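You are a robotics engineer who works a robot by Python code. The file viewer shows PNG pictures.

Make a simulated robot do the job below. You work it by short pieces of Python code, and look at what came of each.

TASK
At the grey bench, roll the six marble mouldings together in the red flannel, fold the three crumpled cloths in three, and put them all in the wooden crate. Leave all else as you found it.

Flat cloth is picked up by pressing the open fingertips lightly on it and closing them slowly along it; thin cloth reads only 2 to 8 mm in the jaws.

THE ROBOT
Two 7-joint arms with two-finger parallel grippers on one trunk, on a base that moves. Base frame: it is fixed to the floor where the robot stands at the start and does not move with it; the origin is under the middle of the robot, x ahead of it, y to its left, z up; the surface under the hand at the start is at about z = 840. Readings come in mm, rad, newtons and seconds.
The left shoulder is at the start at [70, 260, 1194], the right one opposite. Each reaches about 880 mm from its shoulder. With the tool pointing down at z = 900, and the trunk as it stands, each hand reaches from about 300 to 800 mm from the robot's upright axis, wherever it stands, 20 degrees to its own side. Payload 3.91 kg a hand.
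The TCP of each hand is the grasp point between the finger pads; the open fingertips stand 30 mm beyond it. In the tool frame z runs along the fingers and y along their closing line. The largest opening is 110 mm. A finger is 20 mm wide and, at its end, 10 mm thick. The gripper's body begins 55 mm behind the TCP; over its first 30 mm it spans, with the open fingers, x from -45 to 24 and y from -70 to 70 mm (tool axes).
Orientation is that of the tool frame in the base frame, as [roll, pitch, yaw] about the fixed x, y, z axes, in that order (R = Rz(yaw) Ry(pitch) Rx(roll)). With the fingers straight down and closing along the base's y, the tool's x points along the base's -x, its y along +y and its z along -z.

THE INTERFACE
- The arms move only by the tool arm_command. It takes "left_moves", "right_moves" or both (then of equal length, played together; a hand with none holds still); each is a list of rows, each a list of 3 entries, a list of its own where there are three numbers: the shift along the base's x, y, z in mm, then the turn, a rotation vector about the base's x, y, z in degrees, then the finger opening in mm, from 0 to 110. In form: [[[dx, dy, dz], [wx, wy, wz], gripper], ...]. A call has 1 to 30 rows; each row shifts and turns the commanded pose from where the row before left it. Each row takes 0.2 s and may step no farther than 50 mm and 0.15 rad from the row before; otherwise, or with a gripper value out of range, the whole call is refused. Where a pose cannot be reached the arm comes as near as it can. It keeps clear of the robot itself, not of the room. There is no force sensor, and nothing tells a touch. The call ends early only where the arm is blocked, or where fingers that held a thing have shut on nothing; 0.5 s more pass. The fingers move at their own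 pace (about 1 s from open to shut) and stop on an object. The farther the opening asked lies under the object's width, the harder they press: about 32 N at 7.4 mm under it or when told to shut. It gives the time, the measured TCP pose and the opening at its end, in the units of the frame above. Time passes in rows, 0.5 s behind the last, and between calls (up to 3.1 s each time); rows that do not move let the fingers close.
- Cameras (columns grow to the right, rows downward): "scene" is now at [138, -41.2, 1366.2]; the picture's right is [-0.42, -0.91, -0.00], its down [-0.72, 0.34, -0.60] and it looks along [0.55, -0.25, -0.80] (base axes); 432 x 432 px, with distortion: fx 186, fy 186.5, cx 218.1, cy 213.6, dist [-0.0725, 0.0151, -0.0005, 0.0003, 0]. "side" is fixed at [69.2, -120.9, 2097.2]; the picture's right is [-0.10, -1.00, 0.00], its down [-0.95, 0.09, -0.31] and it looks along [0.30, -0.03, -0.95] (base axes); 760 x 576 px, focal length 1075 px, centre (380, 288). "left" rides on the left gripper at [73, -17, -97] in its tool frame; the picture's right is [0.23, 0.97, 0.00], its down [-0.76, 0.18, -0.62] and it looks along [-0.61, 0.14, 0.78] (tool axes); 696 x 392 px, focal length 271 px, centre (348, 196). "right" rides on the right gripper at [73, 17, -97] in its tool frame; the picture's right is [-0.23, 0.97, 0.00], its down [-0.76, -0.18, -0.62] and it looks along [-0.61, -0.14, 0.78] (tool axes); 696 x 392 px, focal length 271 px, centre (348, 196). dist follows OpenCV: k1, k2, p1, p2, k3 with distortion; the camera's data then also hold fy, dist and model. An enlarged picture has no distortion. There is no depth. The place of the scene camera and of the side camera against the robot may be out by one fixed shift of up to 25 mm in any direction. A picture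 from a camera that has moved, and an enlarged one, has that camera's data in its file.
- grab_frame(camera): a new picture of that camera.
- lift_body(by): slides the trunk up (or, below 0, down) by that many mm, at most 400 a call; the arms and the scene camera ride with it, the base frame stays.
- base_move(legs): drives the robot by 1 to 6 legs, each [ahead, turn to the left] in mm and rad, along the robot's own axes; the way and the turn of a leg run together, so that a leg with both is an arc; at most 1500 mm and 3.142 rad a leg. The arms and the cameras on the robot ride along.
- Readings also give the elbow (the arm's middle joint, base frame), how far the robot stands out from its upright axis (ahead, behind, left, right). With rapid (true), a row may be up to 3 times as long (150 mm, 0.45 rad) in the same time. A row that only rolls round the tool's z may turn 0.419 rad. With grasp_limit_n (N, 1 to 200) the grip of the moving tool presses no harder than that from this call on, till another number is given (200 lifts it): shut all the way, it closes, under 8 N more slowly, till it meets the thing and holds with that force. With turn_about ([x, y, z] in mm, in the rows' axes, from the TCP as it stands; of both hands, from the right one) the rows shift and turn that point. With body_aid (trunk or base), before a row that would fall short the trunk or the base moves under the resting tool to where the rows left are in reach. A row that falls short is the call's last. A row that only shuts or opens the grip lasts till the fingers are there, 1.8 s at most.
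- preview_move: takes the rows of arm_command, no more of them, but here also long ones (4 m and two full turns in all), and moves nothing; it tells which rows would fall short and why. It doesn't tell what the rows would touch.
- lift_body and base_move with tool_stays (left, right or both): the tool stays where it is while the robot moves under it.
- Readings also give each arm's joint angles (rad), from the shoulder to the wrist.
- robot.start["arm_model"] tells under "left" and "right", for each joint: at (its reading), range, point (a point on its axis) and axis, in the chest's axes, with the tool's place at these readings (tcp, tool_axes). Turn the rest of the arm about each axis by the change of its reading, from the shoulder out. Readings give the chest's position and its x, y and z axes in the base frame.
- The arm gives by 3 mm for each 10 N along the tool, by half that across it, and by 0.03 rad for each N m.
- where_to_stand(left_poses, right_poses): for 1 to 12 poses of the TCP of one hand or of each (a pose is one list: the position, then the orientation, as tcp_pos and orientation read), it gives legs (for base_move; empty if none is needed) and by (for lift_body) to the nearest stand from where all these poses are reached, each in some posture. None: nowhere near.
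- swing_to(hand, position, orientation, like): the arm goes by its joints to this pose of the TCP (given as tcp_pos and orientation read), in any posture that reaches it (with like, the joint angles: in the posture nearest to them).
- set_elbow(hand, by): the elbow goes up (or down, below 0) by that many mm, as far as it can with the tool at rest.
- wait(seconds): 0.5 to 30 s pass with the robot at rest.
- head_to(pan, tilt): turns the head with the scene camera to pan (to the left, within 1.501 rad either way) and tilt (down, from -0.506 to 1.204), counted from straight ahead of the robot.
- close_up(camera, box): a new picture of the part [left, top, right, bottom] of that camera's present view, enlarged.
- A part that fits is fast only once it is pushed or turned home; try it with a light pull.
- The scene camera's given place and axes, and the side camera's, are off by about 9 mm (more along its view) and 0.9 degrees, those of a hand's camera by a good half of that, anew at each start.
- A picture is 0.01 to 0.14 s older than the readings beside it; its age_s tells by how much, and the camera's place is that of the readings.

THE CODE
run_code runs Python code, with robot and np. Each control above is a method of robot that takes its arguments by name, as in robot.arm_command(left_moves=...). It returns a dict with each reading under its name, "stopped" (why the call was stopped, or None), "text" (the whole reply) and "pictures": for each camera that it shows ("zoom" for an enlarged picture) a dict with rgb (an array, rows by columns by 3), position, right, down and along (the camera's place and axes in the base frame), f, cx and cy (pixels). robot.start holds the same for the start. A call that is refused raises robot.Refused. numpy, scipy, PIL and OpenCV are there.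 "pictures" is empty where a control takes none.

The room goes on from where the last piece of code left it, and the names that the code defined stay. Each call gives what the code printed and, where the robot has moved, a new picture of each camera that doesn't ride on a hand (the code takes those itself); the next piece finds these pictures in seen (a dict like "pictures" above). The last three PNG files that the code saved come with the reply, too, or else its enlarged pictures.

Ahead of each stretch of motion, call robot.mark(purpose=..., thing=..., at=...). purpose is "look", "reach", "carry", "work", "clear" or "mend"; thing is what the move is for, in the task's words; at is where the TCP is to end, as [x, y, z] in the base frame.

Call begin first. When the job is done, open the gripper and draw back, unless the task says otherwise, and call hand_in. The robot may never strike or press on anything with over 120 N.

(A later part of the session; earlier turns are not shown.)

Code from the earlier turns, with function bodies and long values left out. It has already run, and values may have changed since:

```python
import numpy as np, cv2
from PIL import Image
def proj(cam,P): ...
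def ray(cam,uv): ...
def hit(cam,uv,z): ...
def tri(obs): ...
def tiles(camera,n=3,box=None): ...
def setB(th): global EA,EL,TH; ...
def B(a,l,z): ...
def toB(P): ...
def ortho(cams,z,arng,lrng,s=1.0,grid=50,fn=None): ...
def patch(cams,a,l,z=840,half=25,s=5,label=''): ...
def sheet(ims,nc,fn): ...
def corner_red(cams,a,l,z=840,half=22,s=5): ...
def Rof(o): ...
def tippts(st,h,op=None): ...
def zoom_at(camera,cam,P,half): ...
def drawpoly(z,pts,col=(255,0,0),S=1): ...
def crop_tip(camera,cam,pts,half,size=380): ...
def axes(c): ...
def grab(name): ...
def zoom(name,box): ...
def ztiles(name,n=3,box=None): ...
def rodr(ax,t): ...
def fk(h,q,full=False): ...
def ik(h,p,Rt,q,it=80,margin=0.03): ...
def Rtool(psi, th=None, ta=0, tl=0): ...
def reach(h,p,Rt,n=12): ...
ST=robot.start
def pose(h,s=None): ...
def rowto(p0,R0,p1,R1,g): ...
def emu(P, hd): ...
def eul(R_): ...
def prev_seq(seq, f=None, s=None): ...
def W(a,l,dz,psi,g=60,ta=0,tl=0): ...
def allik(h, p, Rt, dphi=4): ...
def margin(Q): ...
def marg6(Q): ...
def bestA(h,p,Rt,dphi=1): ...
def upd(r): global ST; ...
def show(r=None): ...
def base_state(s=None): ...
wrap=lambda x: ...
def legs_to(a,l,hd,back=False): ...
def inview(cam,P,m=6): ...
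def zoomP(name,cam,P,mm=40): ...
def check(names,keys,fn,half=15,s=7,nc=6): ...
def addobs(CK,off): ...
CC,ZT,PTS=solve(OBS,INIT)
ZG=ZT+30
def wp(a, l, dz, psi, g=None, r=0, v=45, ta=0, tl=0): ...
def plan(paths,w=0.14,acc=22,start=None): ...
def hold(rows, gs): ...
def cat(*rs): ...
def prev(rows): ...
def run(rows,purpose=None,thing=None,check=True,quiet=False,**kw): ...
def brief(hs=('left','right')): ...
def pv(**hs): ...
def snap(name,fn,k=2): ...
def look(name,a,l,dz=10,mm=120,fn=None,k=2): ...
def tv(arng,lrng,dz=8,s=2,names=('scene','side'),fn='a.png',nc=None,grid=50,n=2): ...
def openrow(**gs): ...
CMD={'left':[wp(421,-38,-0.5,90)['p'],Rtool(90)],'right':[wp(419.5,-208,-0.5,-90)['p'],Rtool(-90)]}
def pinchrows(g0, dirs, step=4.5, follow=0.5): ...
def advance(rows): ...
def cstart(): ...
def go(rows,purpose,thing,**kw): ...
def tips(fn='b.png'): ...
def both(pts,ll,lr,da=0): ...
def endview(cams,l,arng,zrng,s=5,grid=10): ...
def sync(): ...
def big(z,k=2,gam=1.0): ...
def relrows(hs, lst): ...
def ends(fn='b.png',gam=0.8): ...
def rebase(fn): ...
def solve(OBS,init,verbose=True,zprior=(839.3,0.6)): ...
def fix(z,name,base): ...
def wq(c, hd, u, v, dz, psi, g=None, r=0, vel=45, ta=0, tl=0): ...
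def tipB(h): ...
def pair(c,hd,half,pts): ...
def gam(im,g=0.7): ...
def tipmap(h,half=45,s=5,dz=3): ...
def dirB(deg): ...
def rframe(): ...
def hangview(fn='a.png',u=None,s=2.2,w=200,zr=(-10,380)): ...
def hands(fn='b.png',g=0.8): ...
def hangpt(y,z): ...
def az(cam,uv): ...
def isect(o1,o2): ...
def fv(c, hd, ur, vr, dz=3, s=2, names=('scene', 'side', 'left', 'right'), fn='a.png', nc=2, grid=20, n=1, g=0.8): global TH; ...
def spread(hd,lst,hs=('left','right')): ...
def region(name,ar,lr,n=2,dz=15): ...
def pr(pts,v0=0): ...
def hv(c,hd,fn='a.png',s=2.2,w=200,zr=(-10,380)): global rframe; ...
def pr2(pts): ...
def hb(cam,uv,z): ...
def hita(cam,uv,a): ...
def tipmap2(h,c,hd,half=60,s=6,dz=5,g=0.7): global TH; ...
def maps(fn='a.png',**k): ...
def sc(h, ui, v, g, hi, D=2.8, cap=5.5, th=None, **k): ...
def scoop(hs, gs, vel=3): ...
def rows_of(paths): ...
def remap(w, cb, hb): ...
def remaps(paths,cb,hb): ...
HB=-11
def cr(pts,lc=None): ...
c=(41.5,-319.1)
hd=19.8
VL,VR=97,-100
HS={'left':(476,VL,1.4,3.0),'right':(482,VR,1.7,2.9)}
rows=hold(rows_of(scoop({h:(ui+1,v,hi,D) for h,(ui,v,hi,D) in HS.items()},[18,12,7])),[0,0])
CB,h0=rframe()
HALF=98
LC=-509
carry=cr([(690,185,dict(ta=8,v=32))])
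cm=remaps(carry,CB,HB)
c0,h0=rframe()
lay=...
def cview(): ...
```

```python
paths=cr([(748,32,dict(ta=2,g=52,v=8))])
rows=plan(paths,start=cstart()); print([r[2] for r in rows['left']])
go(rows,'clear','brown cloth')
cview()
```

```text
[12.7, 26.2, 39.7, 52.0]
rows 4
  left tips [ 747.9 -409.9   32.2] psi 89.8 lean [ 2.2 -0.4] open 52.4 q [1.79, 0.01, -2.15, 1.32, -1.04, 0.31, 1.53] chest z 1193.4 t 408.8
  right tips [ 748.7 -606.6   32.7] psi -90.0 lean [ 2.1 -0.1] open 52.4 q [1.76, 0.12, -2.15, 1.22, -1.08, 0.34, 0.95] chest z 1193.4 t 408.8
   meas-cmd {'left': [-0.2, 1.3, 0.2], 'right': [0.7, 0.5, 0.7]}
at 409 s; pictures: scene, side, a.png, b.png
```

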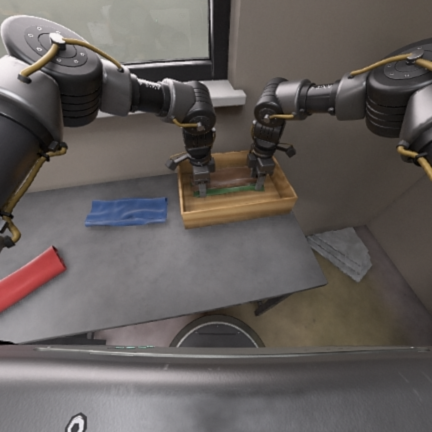

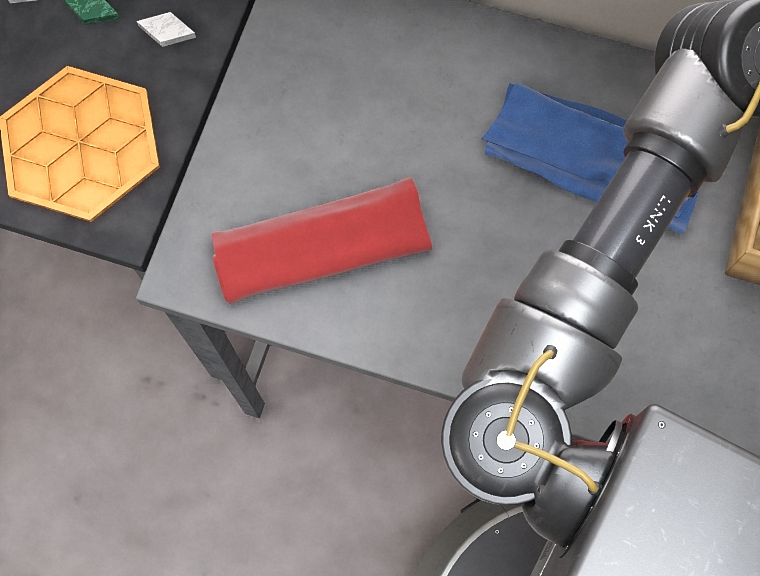

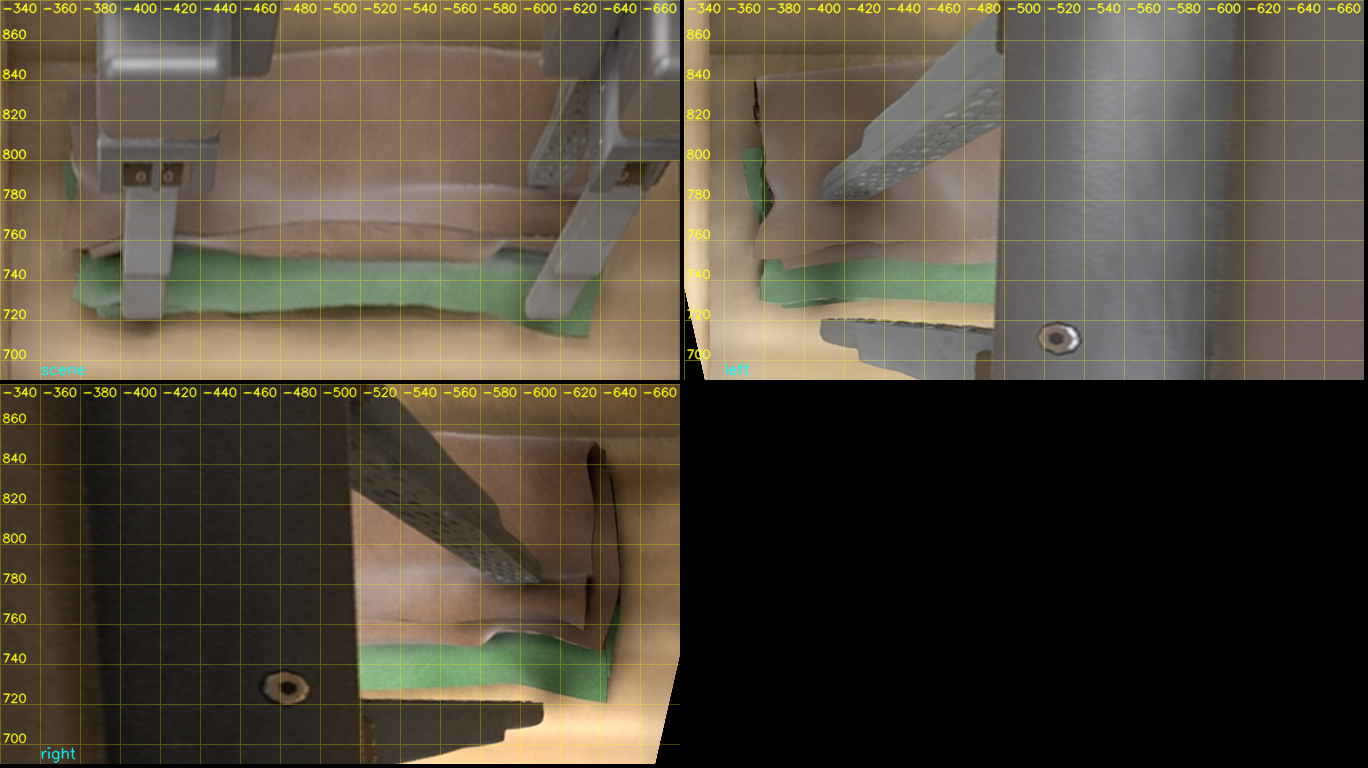

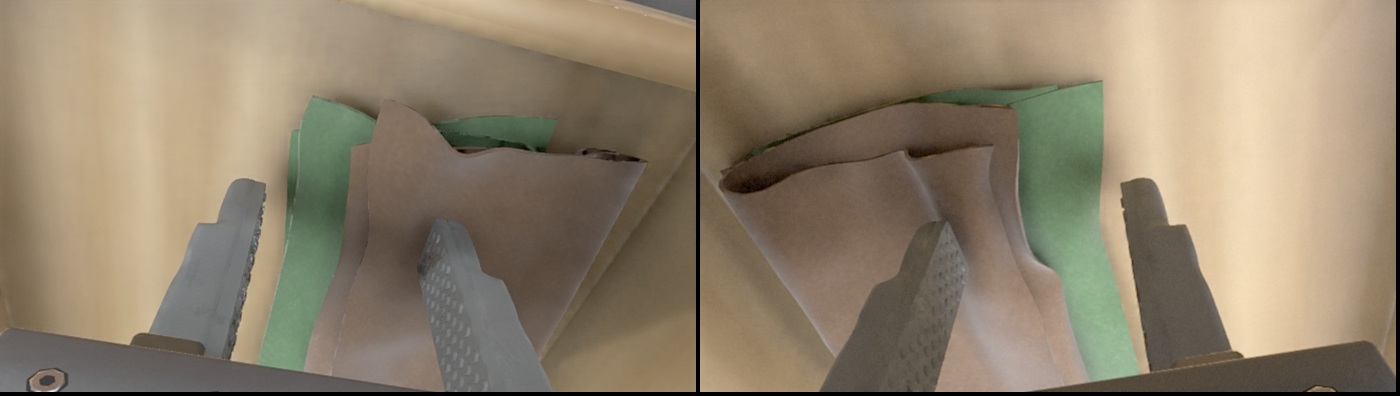

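```python
CB,h0=rframe(); print(CB,h0)
c=(167.7,-69.7); hd=-7.6; HBL=14
over={'left':[wq(c,hd,480,85,122,90,g=57,vel=36)],'right':[wq(c,hd,480,-113,122,-90,g=57,vel=36)]}
ov=remaps(over,CB,HBL)
up=cr([(747,65,dict(ta=2,r=25,v=20)),(738,128,dict(r=30,v=30))])
paths={h:up[h]+ov[h] for h in up}
rows=plan(paths,start=cstart())
for h in rows:
    P=toB(CMD[h][0]+np.cumsum([r[0] for r in rows[h]],0)); print(h,np.round(P[:,[0,1]]).tolist(),np.round(P[:,2]-ZG).tolist())
down={'left':[wq(c,hd,522,97,0,90,g=55),wq(c,hd,550,97,0,90,g=55,ta=5)],'right':[wq(c,hd,522,-100,0,-90,g=55),wq(c,hd,550,-100,0,-90,g=55,ta=5)]}
t=prev(plan({h:paths[h]+remaps(down,CB,HBL)[h] for h in paths},start=cstart())); print(t)
assert 'every row' in t
go(rows,'reach','blue cloth')
robot.mark(purpose='reach',thing='blue cloth',at=[float(x) for x in over['left'][0]['p']])
c0,h0=rframe()
rebase(lambda: robot.base_move(legs=[[0.,float(np.radians(HBL-h0))]]))
sync()
fv(c,hd,(470,650),(-170,170),names=('left','right','side'),s=2,fn='a.png',dz=5)
fv((0,0),0,(690,880),(-700,-330),names=('scene',),s=2.5,n=2,fn='b.png',nc=1,dz=20,g=0.65)
```

```text
[ 156.04269551 -360.91434881] -10.71140694985159
left [[747.0, -411.0], [745.0, -411.0], [743.0, -411.0], [739.0, -405.0], [738.0, -386.0], [739.0, -363.0], [739.0, -340.0], [739.0, -316.0], [739.0, -295.0], [739.0, -286.0]] [46.0, 65.0, 91.0, 119.0, 127.0, 126.0, 125.0, 123.0, 122.0, 122.0]
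right [[747.0, -607.0], [745.0, -607.0], [743.0, -607.0], [736.0, -602.0], [718.0, -577.0], [698.0, -548.0], [678.0, -519.0], [659.0, -490.0], [641.0, -464.0], [634.0, -453.0]] [46.0, 65.0, 91.0, 119.0, 127.0, 126.0, 125.0, 123.0, 122.0, 122.0]
every row is in reach
rows 10
  left tips [ 738.8 -285.2  122.1] psi 57.8 lean [ 0.2 -0.3] open 56.4 q [2.05, 0.31, -2.21, 1.67, -1.04, 0.4, 0.94] chest z 1192.6 t 411.3
  right tips [ 634.1 -452.4  122.4] psi -122.1 lean [0.1 0.1] open 57.5 q [1.92, -0.01, -1.87, 1.65, -1.24, 0.33, 2.03] chest z 1192.6 t 411.3
   meas-cmd {'left': [-0.8, 1.0, 0.1], 'right': [0.4, 0.9, 0.4]}
base at [ 156.5 -362.1 1192.6] heading 14.3 stopped None
  left tips [653.1 -46.9 122.4] psi 82.8 lean [ 0.3 -0.3] open 56.4 q [2.05, 0.31, -2.21, 1.66, -1.04, 0.41, 0.94] chest z 1192.6 t 413.1
  right tips [ 628.7 -242.9  121.8] psi -97.5 lean [-0.  0.] open 57.5 q [1.92, -0.01, -1.87, 1.65, -1.24, 0.33, 2.04] chest z 1192.6 t 413.1
at 413 s; pictures: scene, side, a.png, b.png
```

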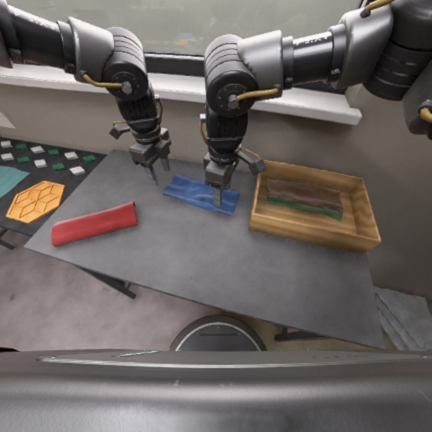

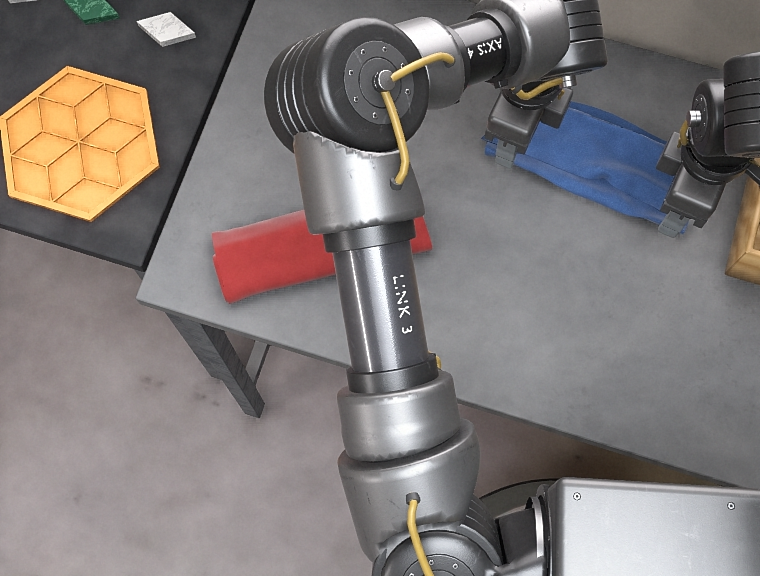

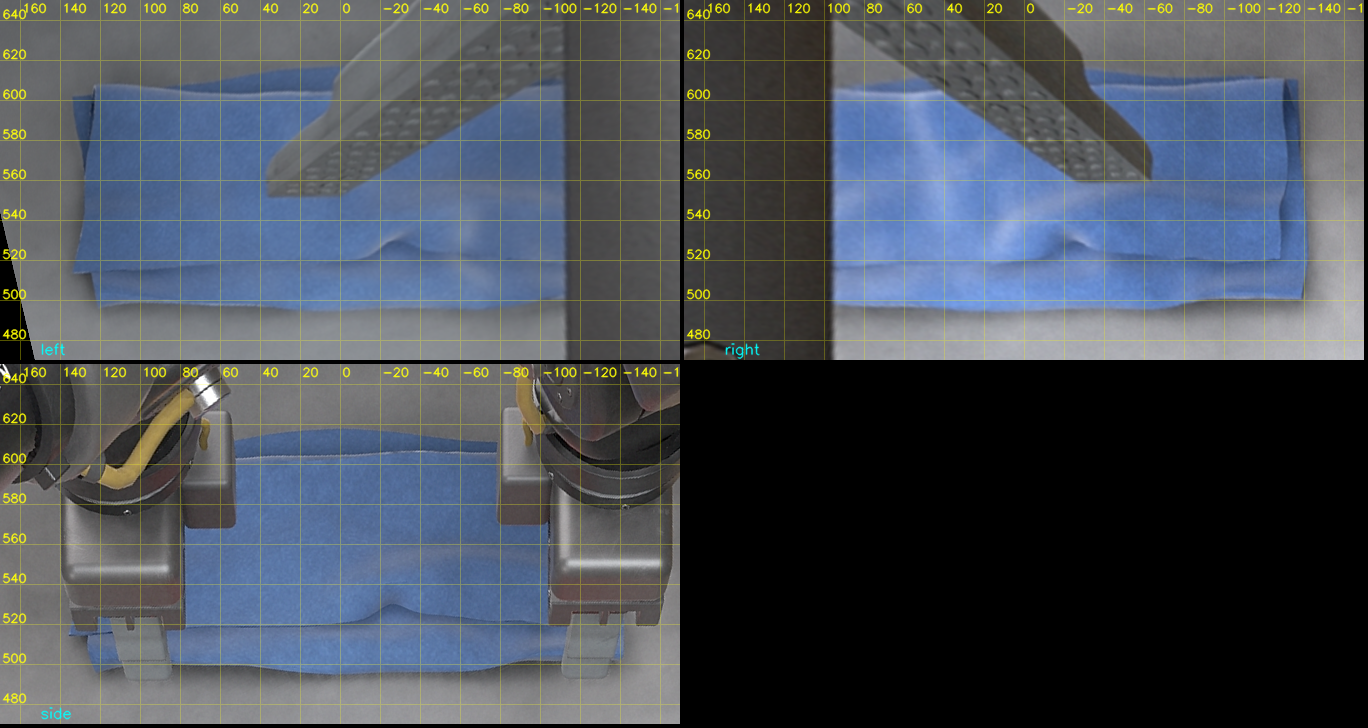

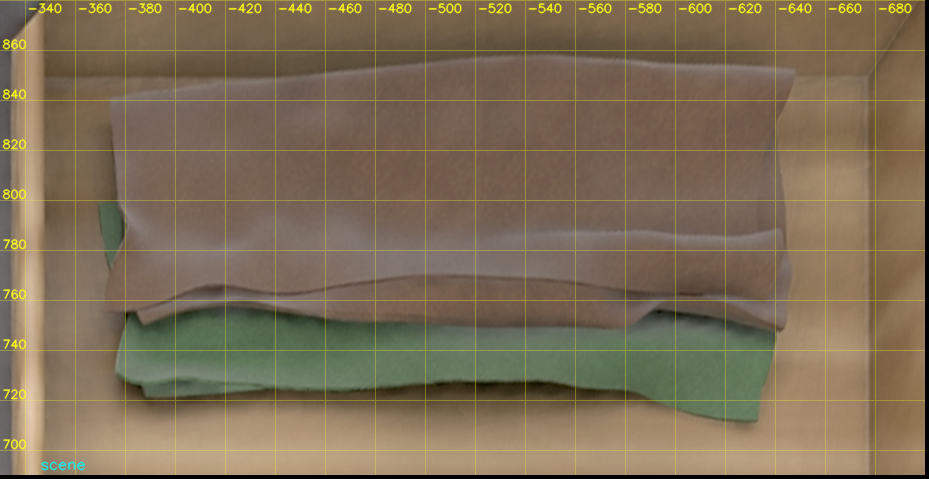

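```python
VL,VR=96,-100
HS={'left':(550,VL,1.7,3.0),'right':(553,VR,1.9,2.9)}
paths={h:[sc(h,ui,v,59,20,D=D,vel=30,r=10),sc(h,ui,v,59,hi,D=D,vel=5)] for h,(ui,v,hi,D) in HS.items()}
go(paths,'reach','blue cloth')
tips('a.png'); maps('c.png',half=70,s=5)
```

```text
rows 9
  left tips [696.1 -42.6   2.8] psi 82.2 lean [ 2.4 -0.2] open 59.5 q [1.75, 0.26, -2.17, 1.4, -1.02, 0.23, 0.78] chest z 1190.3 t 415.8
  right tips [ 673.4 -237.7    3.4] psi -97.6 lean [ 2.6 -0.2] open 59.8 q [1.73, -0.07, -2.06, 1.44, -1.1, 0.18, 1.9] chest z 1190.3 t 415.8
   meas-cmd {'left': [-0.2, 0.7, 2.4], 'right': [-0.1, 0.3, 2.8]}
at 416 s; pictures: scene, side, a.png, c.png
```

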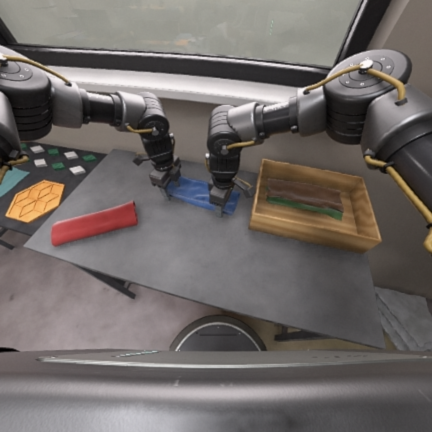

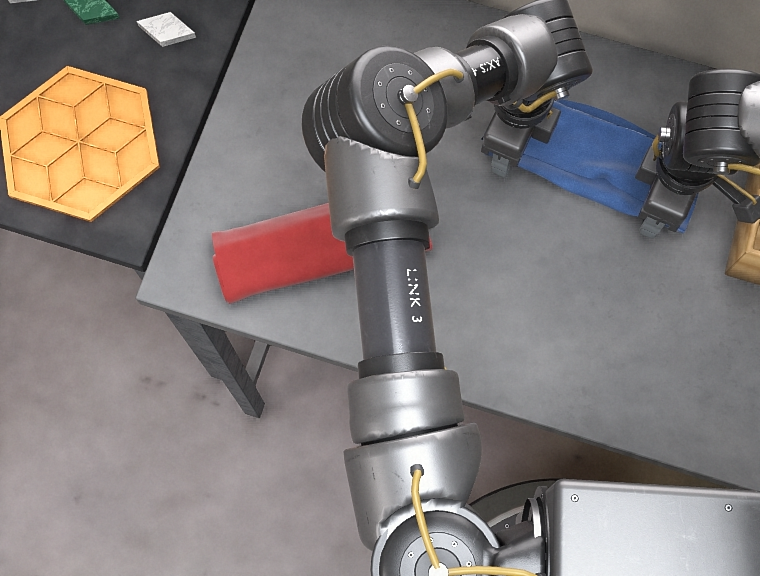

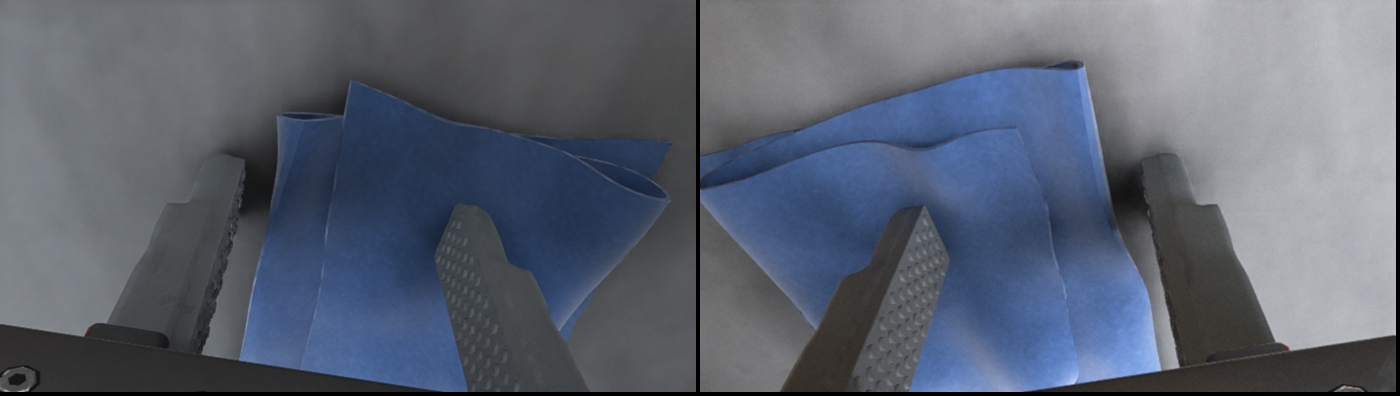

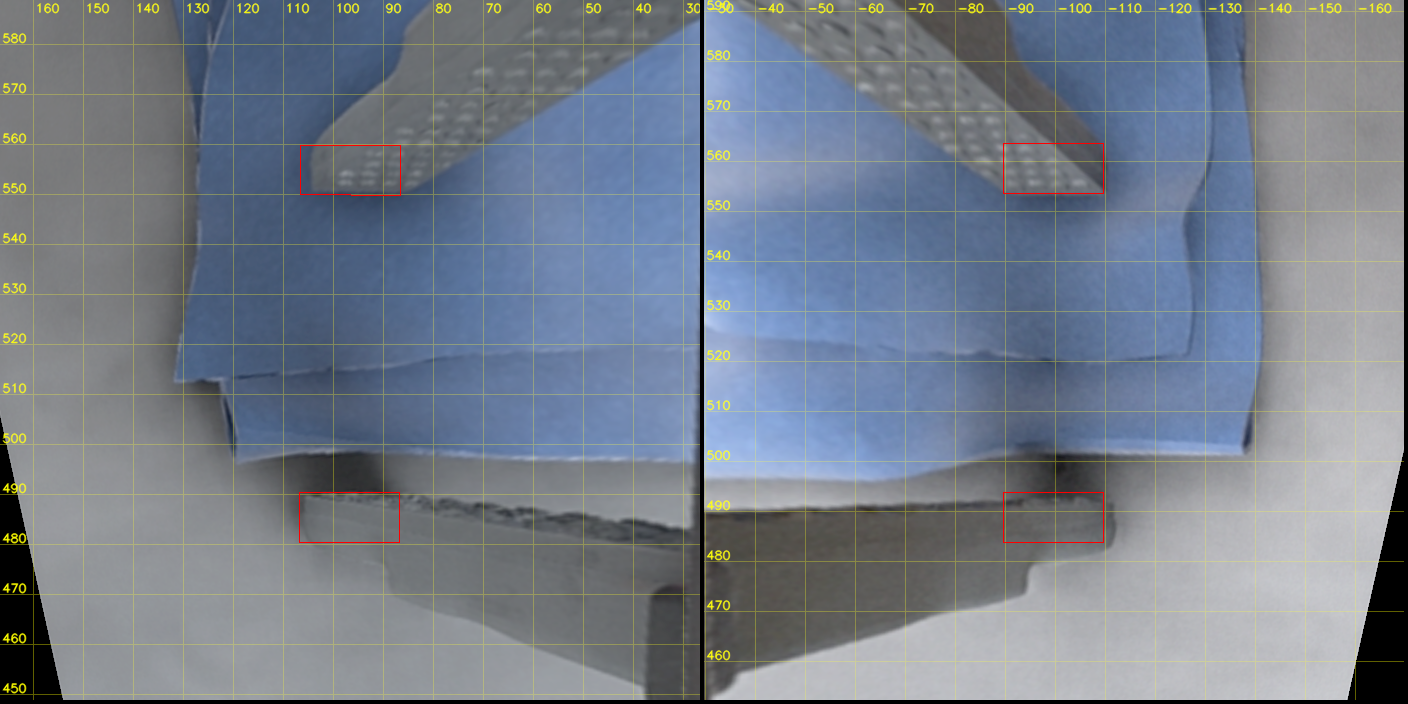

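```python
HS2={h:(ui+1,v,hi-0.3,D) for h,(ui,v,hi,D) in HS.items()}
rows=hold(rows_of(scoop(HS2,[53,46,39,32,25,18,12,7])),[0,0])
go(rows,'reach','blue cloth')
tips('a.png')
print(ST['left_opening'],ST['right_opening'])
if min(ST['left_opening'],ST['right_opening'])>4.5:
    paths={'left':[wq(c,hd,548,VL,25,90,ta=5,vel=9,r=8),wq(c,hd,530,VL-4,90,90,ta=6,vel=16)],'right':[wq(c,hd,550,VR,25,-90,ta=5,vel=9,r=8),wq(c,hd,534,VR-4,90,-90,ta=6,vel=16)]}
    go(paths,'carry','blue cloth')
    tips('b.png'); z=look('scene',695,-145,50,190); Image.fromarray(big(z,2,0.7)).save('c.png')
```

```text
rows 10
  left tips [722.5 -47.2   3.9] psi 82.6 lean [ 5.8 -0.9] open 7.1 q [1.74, 0.24, -2.16, 1.33, -0.99, 0.22, 0.76] chest z 1190.3 t 418.5
  right tips [ 698.6 -240.3    3.8] psi -97.5 lean [ 5.9 -0.5] open 10.9 q [1.73, -0.08, -2.09, 1.39, -1.1, 0.15, 1.86] chest z 1190.3 t 418.5
   meas-cmd {'left': [-0.7, -0.2, 2.9], 'right': [-1.7, 1.2, 2.6]}
7.1 10.9
rows 8
  left tips [705.4 -48.   89.6] psi 82.6 lean [ 5.7 -0.6] open 5.8 q [1.9, 0.3, -2.1, 1.49, -1.09, 0.27, 0.82] chest z 1192.4 t 420.8
  right tips [ 682.3 -243.    90. ] psi -97.5 lean [ 5.9 -0.9] open 6.1 q [1.88, -0.04, -1.97, 1.52, -1.22, 0.23, 1.93] chest z 1192.4 t 420.8
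   meas-cmd {'left': [0.3, 0.5, -0.3], 'right': [-0.9, 0.4, -0.0]}
at 422 s; pictures: scene, side, a.png, b.png, c.png
```

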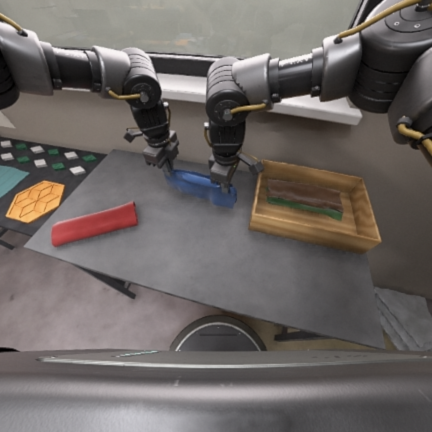

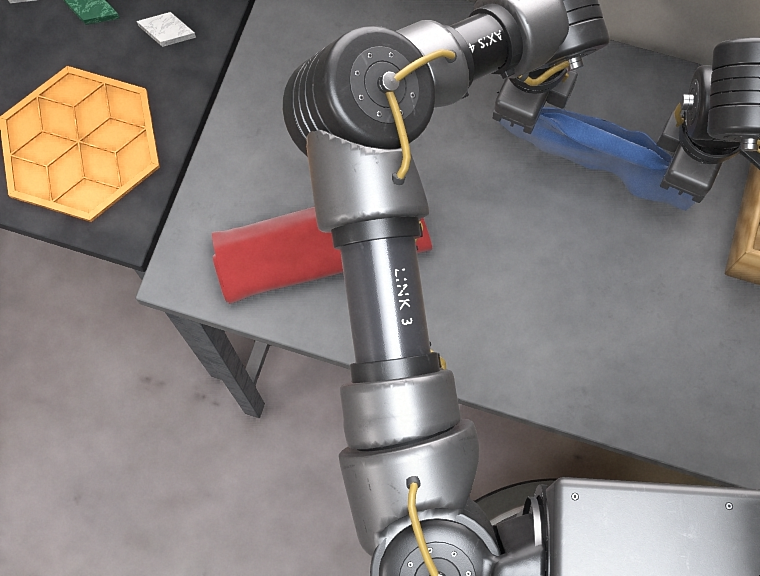

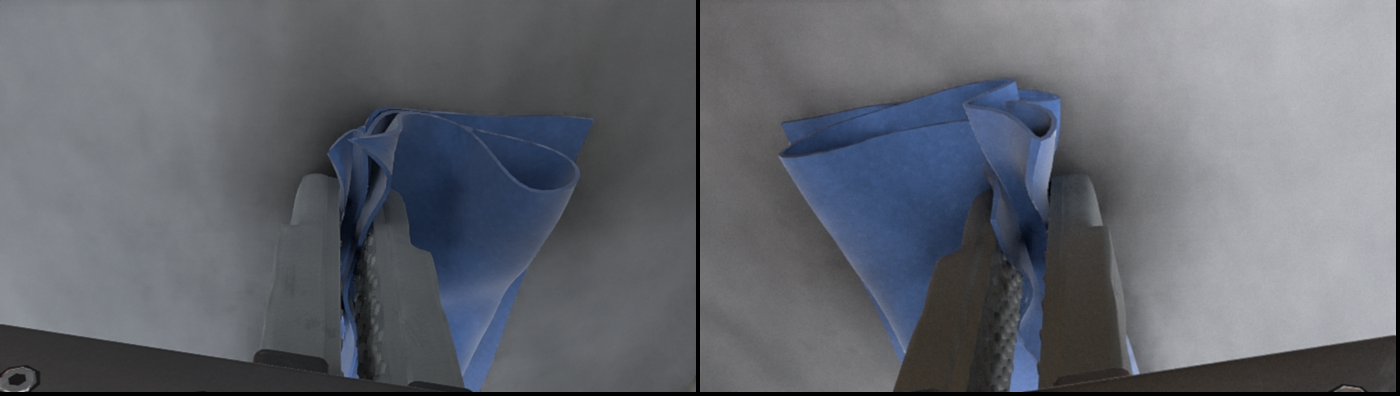

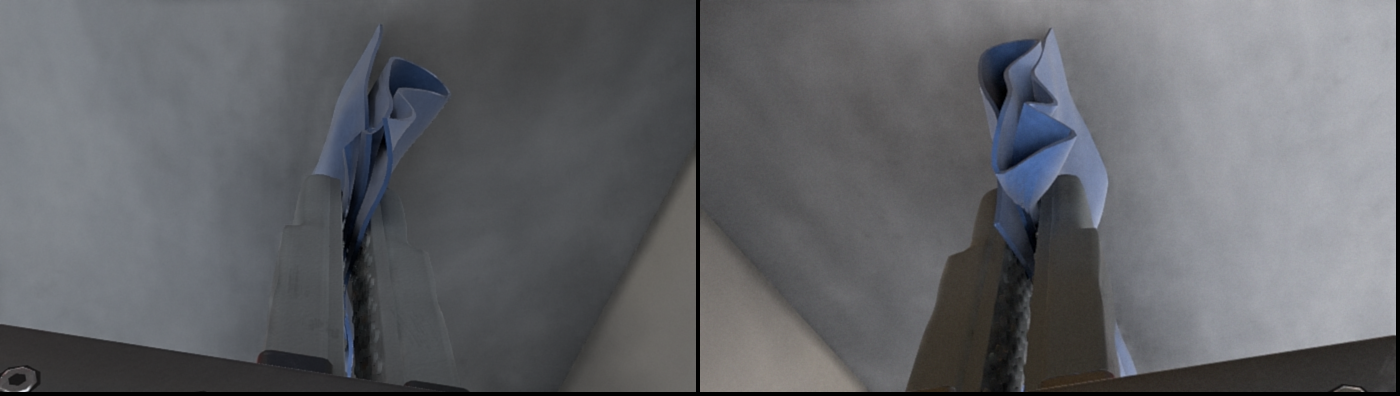

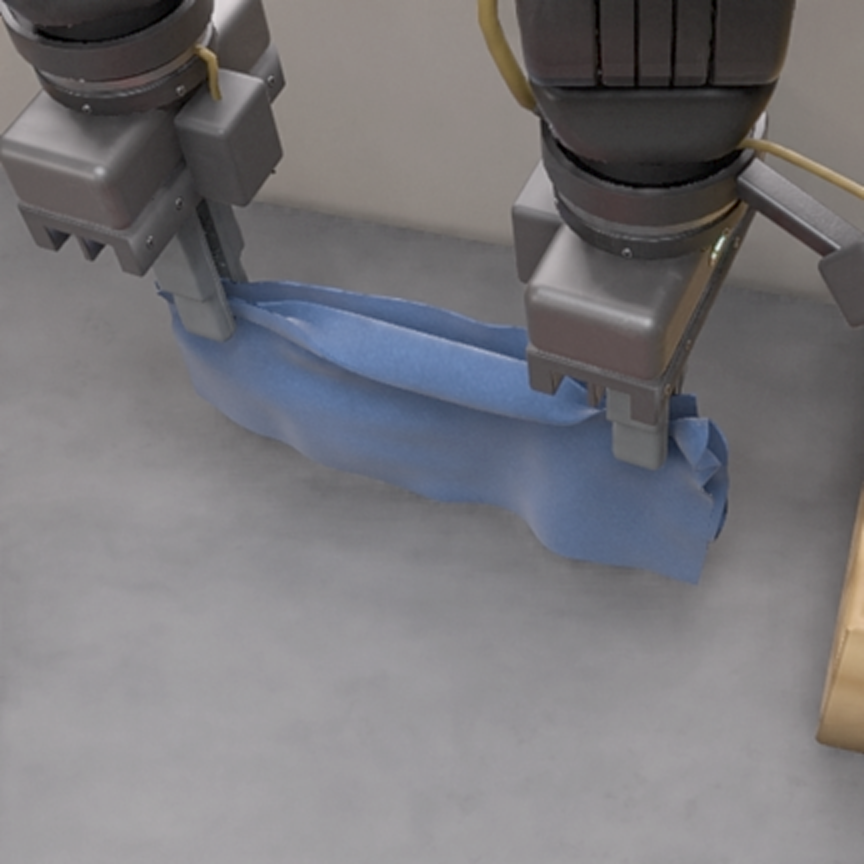

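```python
CB,h0=rframe(); HALF=98; LC=-508
carry=cr([(690,190,dict(ta=8,v=30))]); cm=remaps(carry,CB,HB)
upw={'left':[wq(c,hd,522,VL-16,178,92,ta=7,vel=28,r=40)],'right':[wq(c,hd,532,VR-16,178,-88,ta=7,vel=28,r=40)]}
rows=plan({h:upw[h]+cm[h] for h in cm},start=cstart())
P={h:toB(CMD[h][0]+np.cumsum([r[0] for r in rows[h]],0)) for h in rows}
print(np.round(P['right'][:,:2]).tolist(),np.round(P['right'][:,2]-ZG).tolist(),np.round(np.linalg.norm(P['left']-P['right'],axis=1)).tolist())
go(rows,'carry','blue cloth')
robot.mark(purpose='carry',thing='blue cloth',at=[float(x) for x in B(690,LC+HALF,ZT+220)])
c0,h0=rframe()
rebase(lambda: robot.base_move(legs=[[0.,float(np.radians(HB-h0))]]))
hv((0,0),0,'a.png',s=2.2,w=180,zr=(60,260))
z1=zoom('left',[300,10,560,220]); z2=zoom('right',[170,10,430,220]); sheet([gam(z1['rgb'],0.6),gam(z2['rgb'],0.6)],2,'b.png')
```

```text
[[680.0, -245.0], [678.0, -248.0], [678.0, -252.0], [683.0, -264.0], [694.0, -283.0], [707.0, -305.0], [721.0, -327.0], [734.0, -348.0], [740.0, -357.0]] [102.0, 127.0, 152.0, 171.0, 181.0, 184.0, 186.0, 189.0, 190.0] [196.0, 196.0, 196.0, 194.0, 191.0, 189.0, 191.0, 194.0, 196.0]
rows 9
  left tips [ 659.5 -177.3  189.7] psi 115.2 lean [7.  3.4] open 5.4 q [2.1, 0.08, -1.95, 1.68, -1.22, 0.36, 1.77] chest z 1193.0 t 423.9
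  right tips [ 742.7 -354.8  189.3] psi -65.0 lean [7.5 3.5] open 5.8 q [2.13, 0.28, -2.07, 1.69, -1.12, 0.36, 1.21] chest z 1193.0 t 423.9
   meas-cmd {'left': [-0.3, 0.4, -0.3], 'right': [-1.0, 0.1, -0.7]}
base at [ 156.5 -359.7 1193. ] heading -11.0 stopped None
  left tips [ 690.8 -408.8  189.2] psi 90.0 lean [7.8 0.1] open 5.4 q [2.1, 0.08, -1.95, 1.67, -1.22, 0.36, 1.77] chest z 1193.0 t 426.1
  right tips [ 689.3 -604.   189.6] psi -90.1 lean [ 8.2 -0.1] open 6.1 q [2.13, 0.28, -2.07, 1.69, -1.12, 0.36, 1.21] chest z 1193.0 t 426.1
at 427 s; pictures: scene, side, a.png, b.png
```

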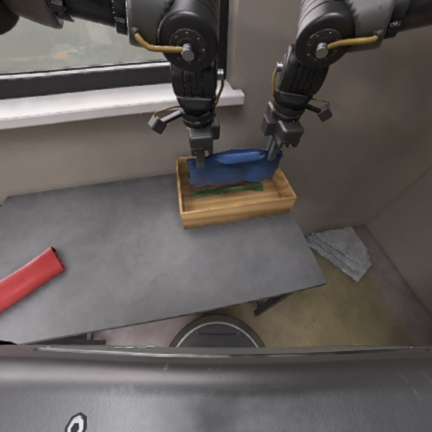

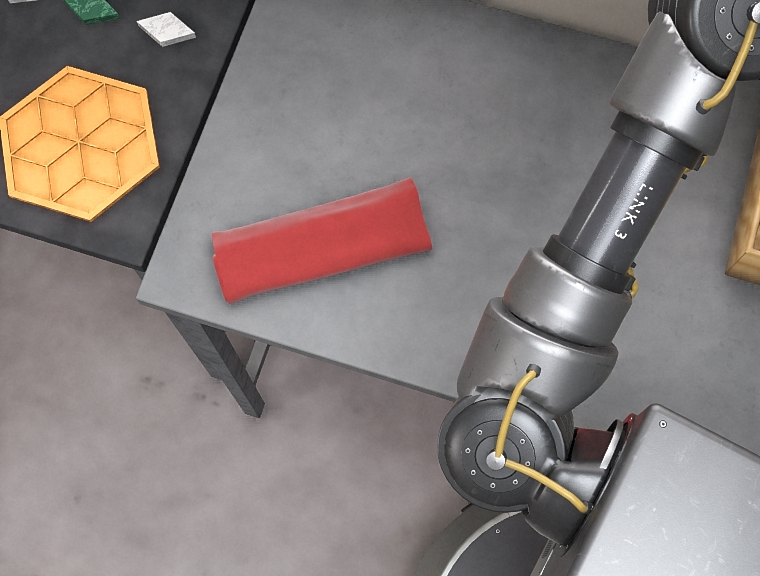

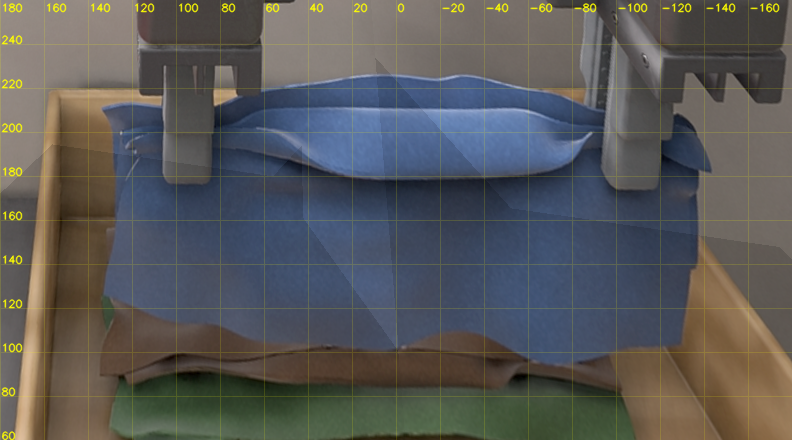

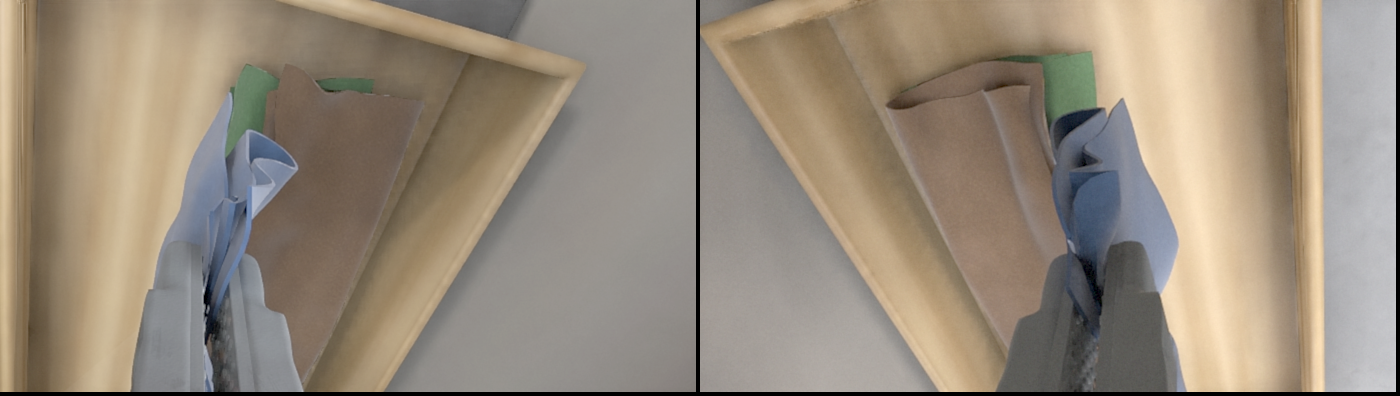

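```python
lay=cr([(795,156,dict(ta=24,r=25,v=28)),(843,110,dict(ta=27,r=8,v=16)),(836,90,dict(ta=24,r=8,v=9)),(800,55,dict(ta=14,r=8,v=10)),(775,38,dict(ta=7,v=8))])
go(lay,'carry','blue cloth')
cview()
```

```text
rows 19
  left tips [ 774.  -410.3   38.4] psi 90.0 lean [6.8 0.2] open 5.4 q [1.79, 0.0, -2.15, 1.28, -1.06, 0.26, 1.5] chest z 1193.2 t 431.2
  right tips [ 773.4 -606.2   36.9] psi -90.0 lean [7.2 0.1] open 5.8 q [1.79, 0.1, -2.21, 1.21, -0.98, 0.31, 0.98] chest z 1193.2 t 431.2
   meas-cmd {'left': [-0.9, -0.4, 0.4], 'right': [-1.7, -0.3, -1.1]}
at 431 s; pictures: scene, side, a.png, b.png
```

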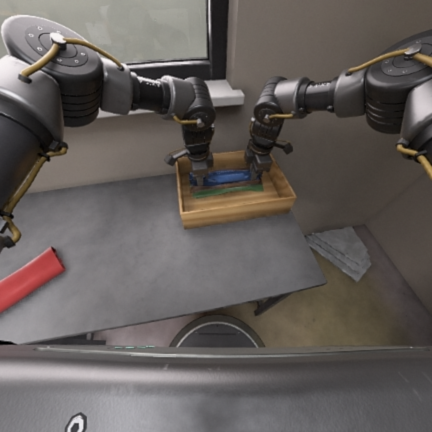

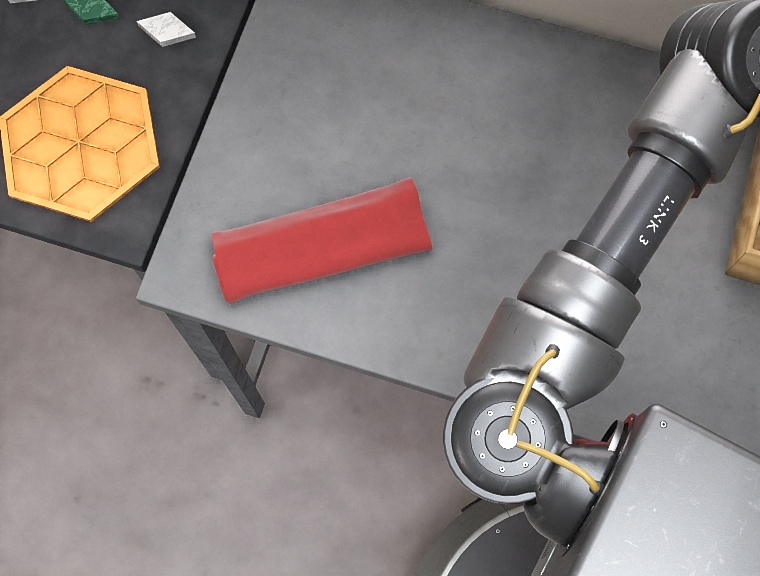

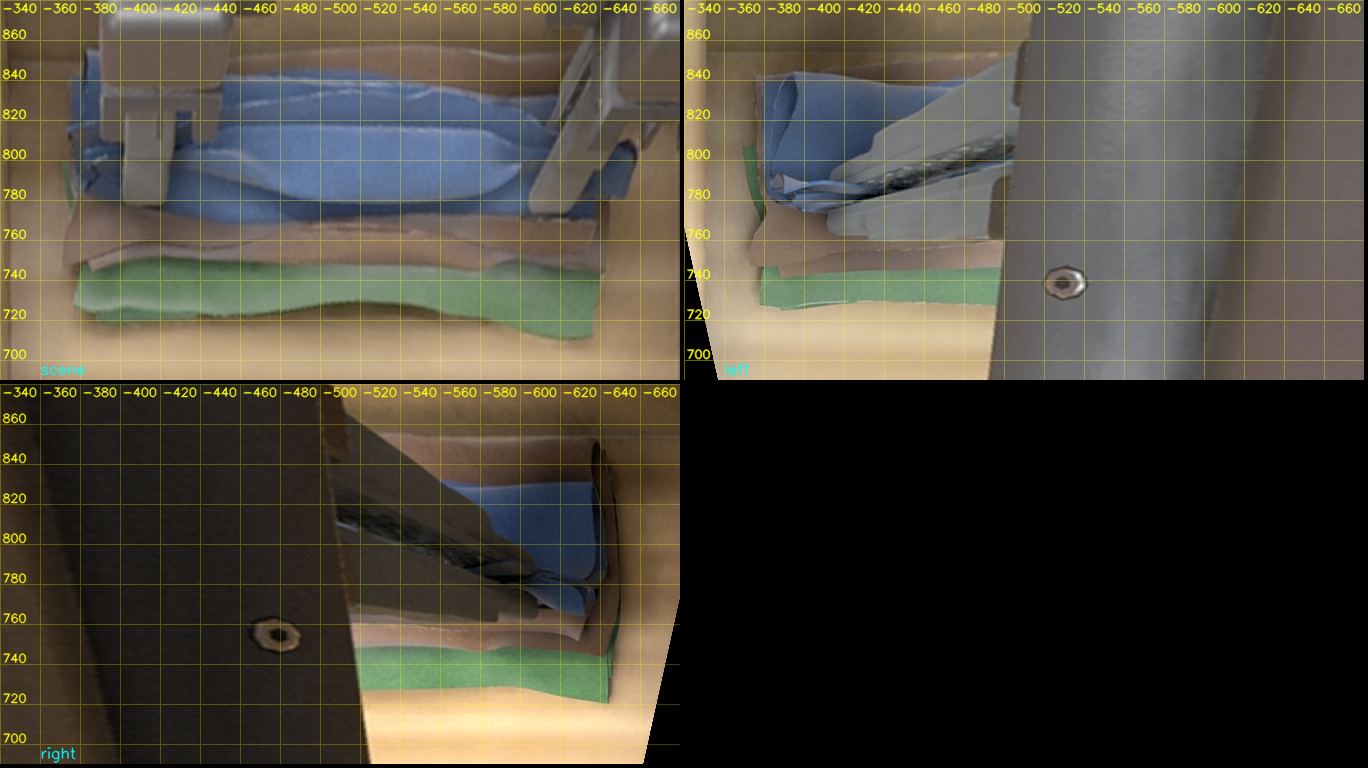

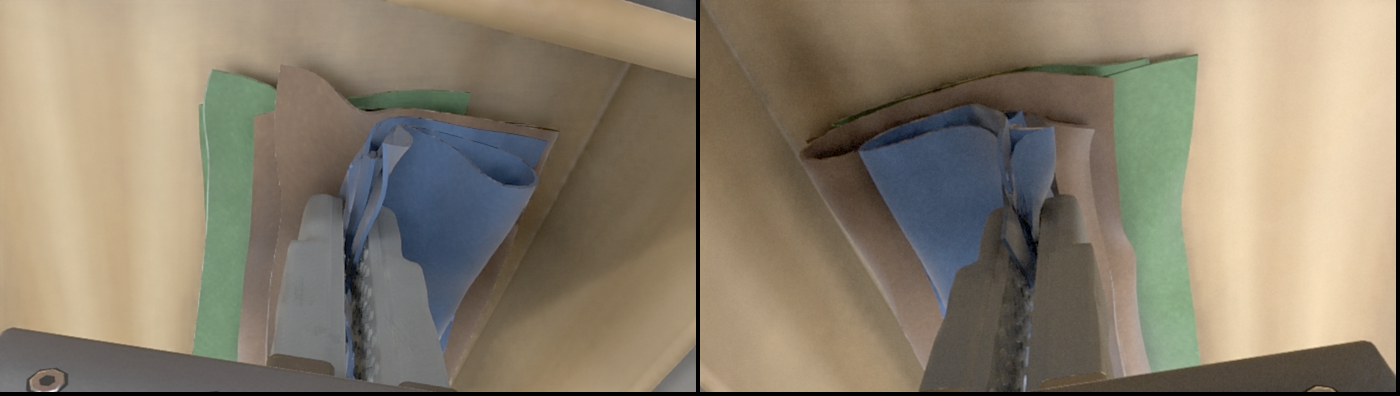

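```python
paths=cr([(741,43,dict(ta=2,g=54,v=8))])
rows=plan(paths,start=cstart()); print([r[2] for r in rows['left']])
go(rows,'clear','blue cloth')
cview()
```

```text
[10.5, 21.6, 32.7, 43.9, 54.0]
rows 5
  left tips [ 740.7 -410.8   43.2] psi 90.1 lean [2.1 0. ] open 53.7 q [1.8, 0.03, -2.1, 1.36, -1.1, 0.3, 1.54] chest z 1193.2 t 432.7
  right tips [ 740.  -606.9   42.1] psi -89.9 lean [ 2.4 -0.1] open 54.1 q [1.81, 0.13, -2.19, 1.29, -1.04, 0.35, 1.0] chest z 1193.2 t 432.7
   meas-cmd {'left': [-0.3, -0.8, 0.2], 'right': [-1.2, -0.8, -0.9]}
at 433 s; pictures: scene, side, a.png, b.png
```

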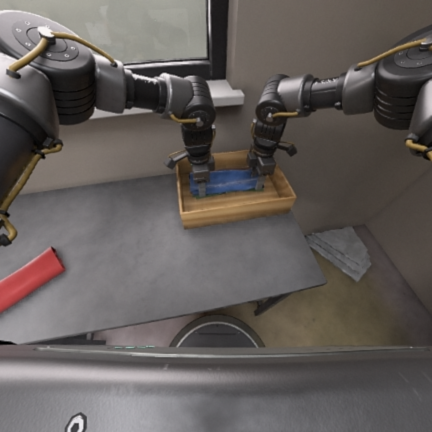

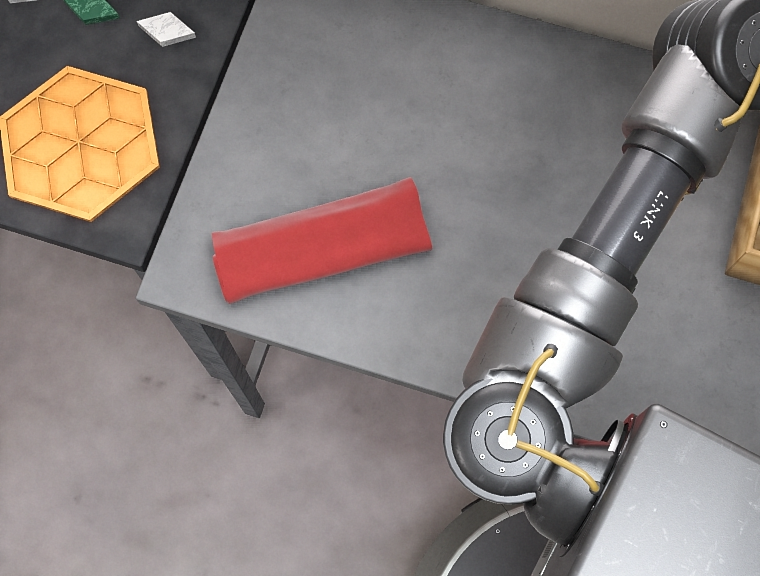

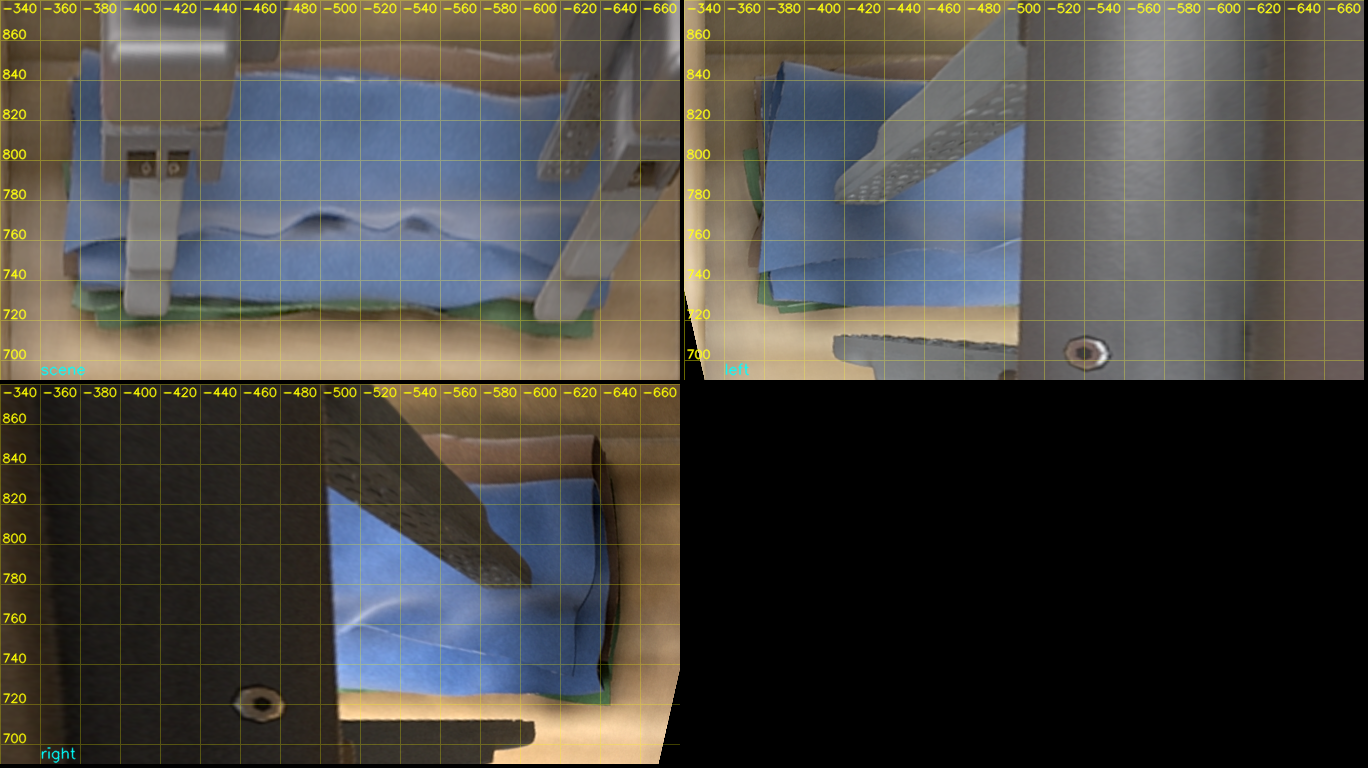

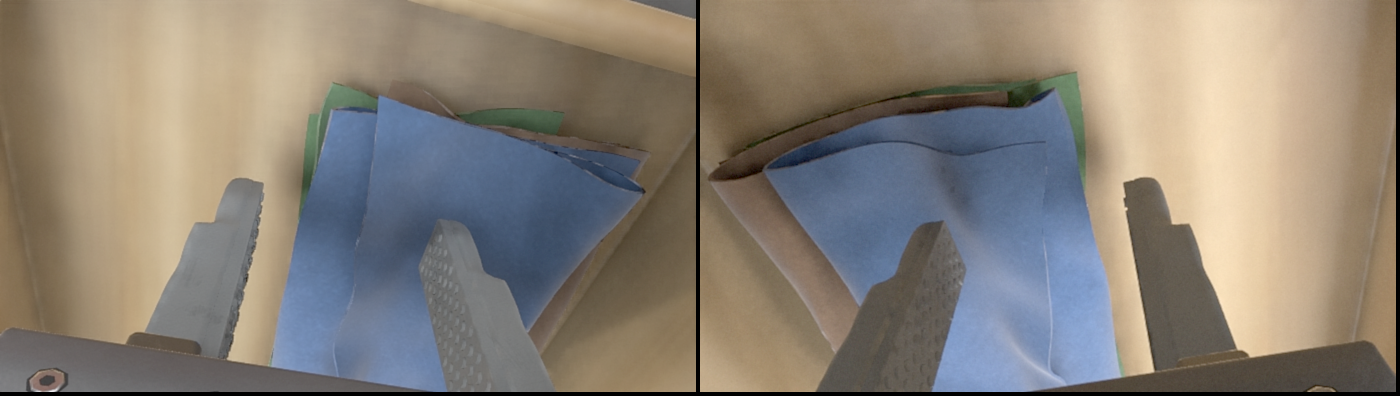

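```python
CB,h0=rframe(); print(CB,h0)
c=(501,150); hd=32.5
fv(c,hd,(-80,80),(-160,160),names=('side','scene'),s=3,n=1,fn='a.png',nc=1,dz=12,grid=10)
HR=50
gr={'left':[wq(c,hd,0,78,120,90,g=104),wq(c,hd,0,78,3.4,90,g=104),wq(c,hd,0,78,100,90,g=104)],'right':[wq(c,hd,0,-78,120,-90,g=104),wq(c,hd,0,-78,3.4,-90,g=104),wq(c,hd,0,-78,100,-90,g=104)]}
up=cr([(738,128,dict(r=30,v=30))])
for HR in (42,46,50,55):
    g2=remaps(gr,CB,HR)
    print(HR,prev(plan({h:up[h]+g2[h] for h in up},start=cstart())))
```

```text
[ 156.05959748 -361.45259998] -11.040433246388725
42 every row is in reach
46 every row is in reach
50 every row is in reach
55 every row is in reach
at 433 s; pictures: scene, side, a.png
```

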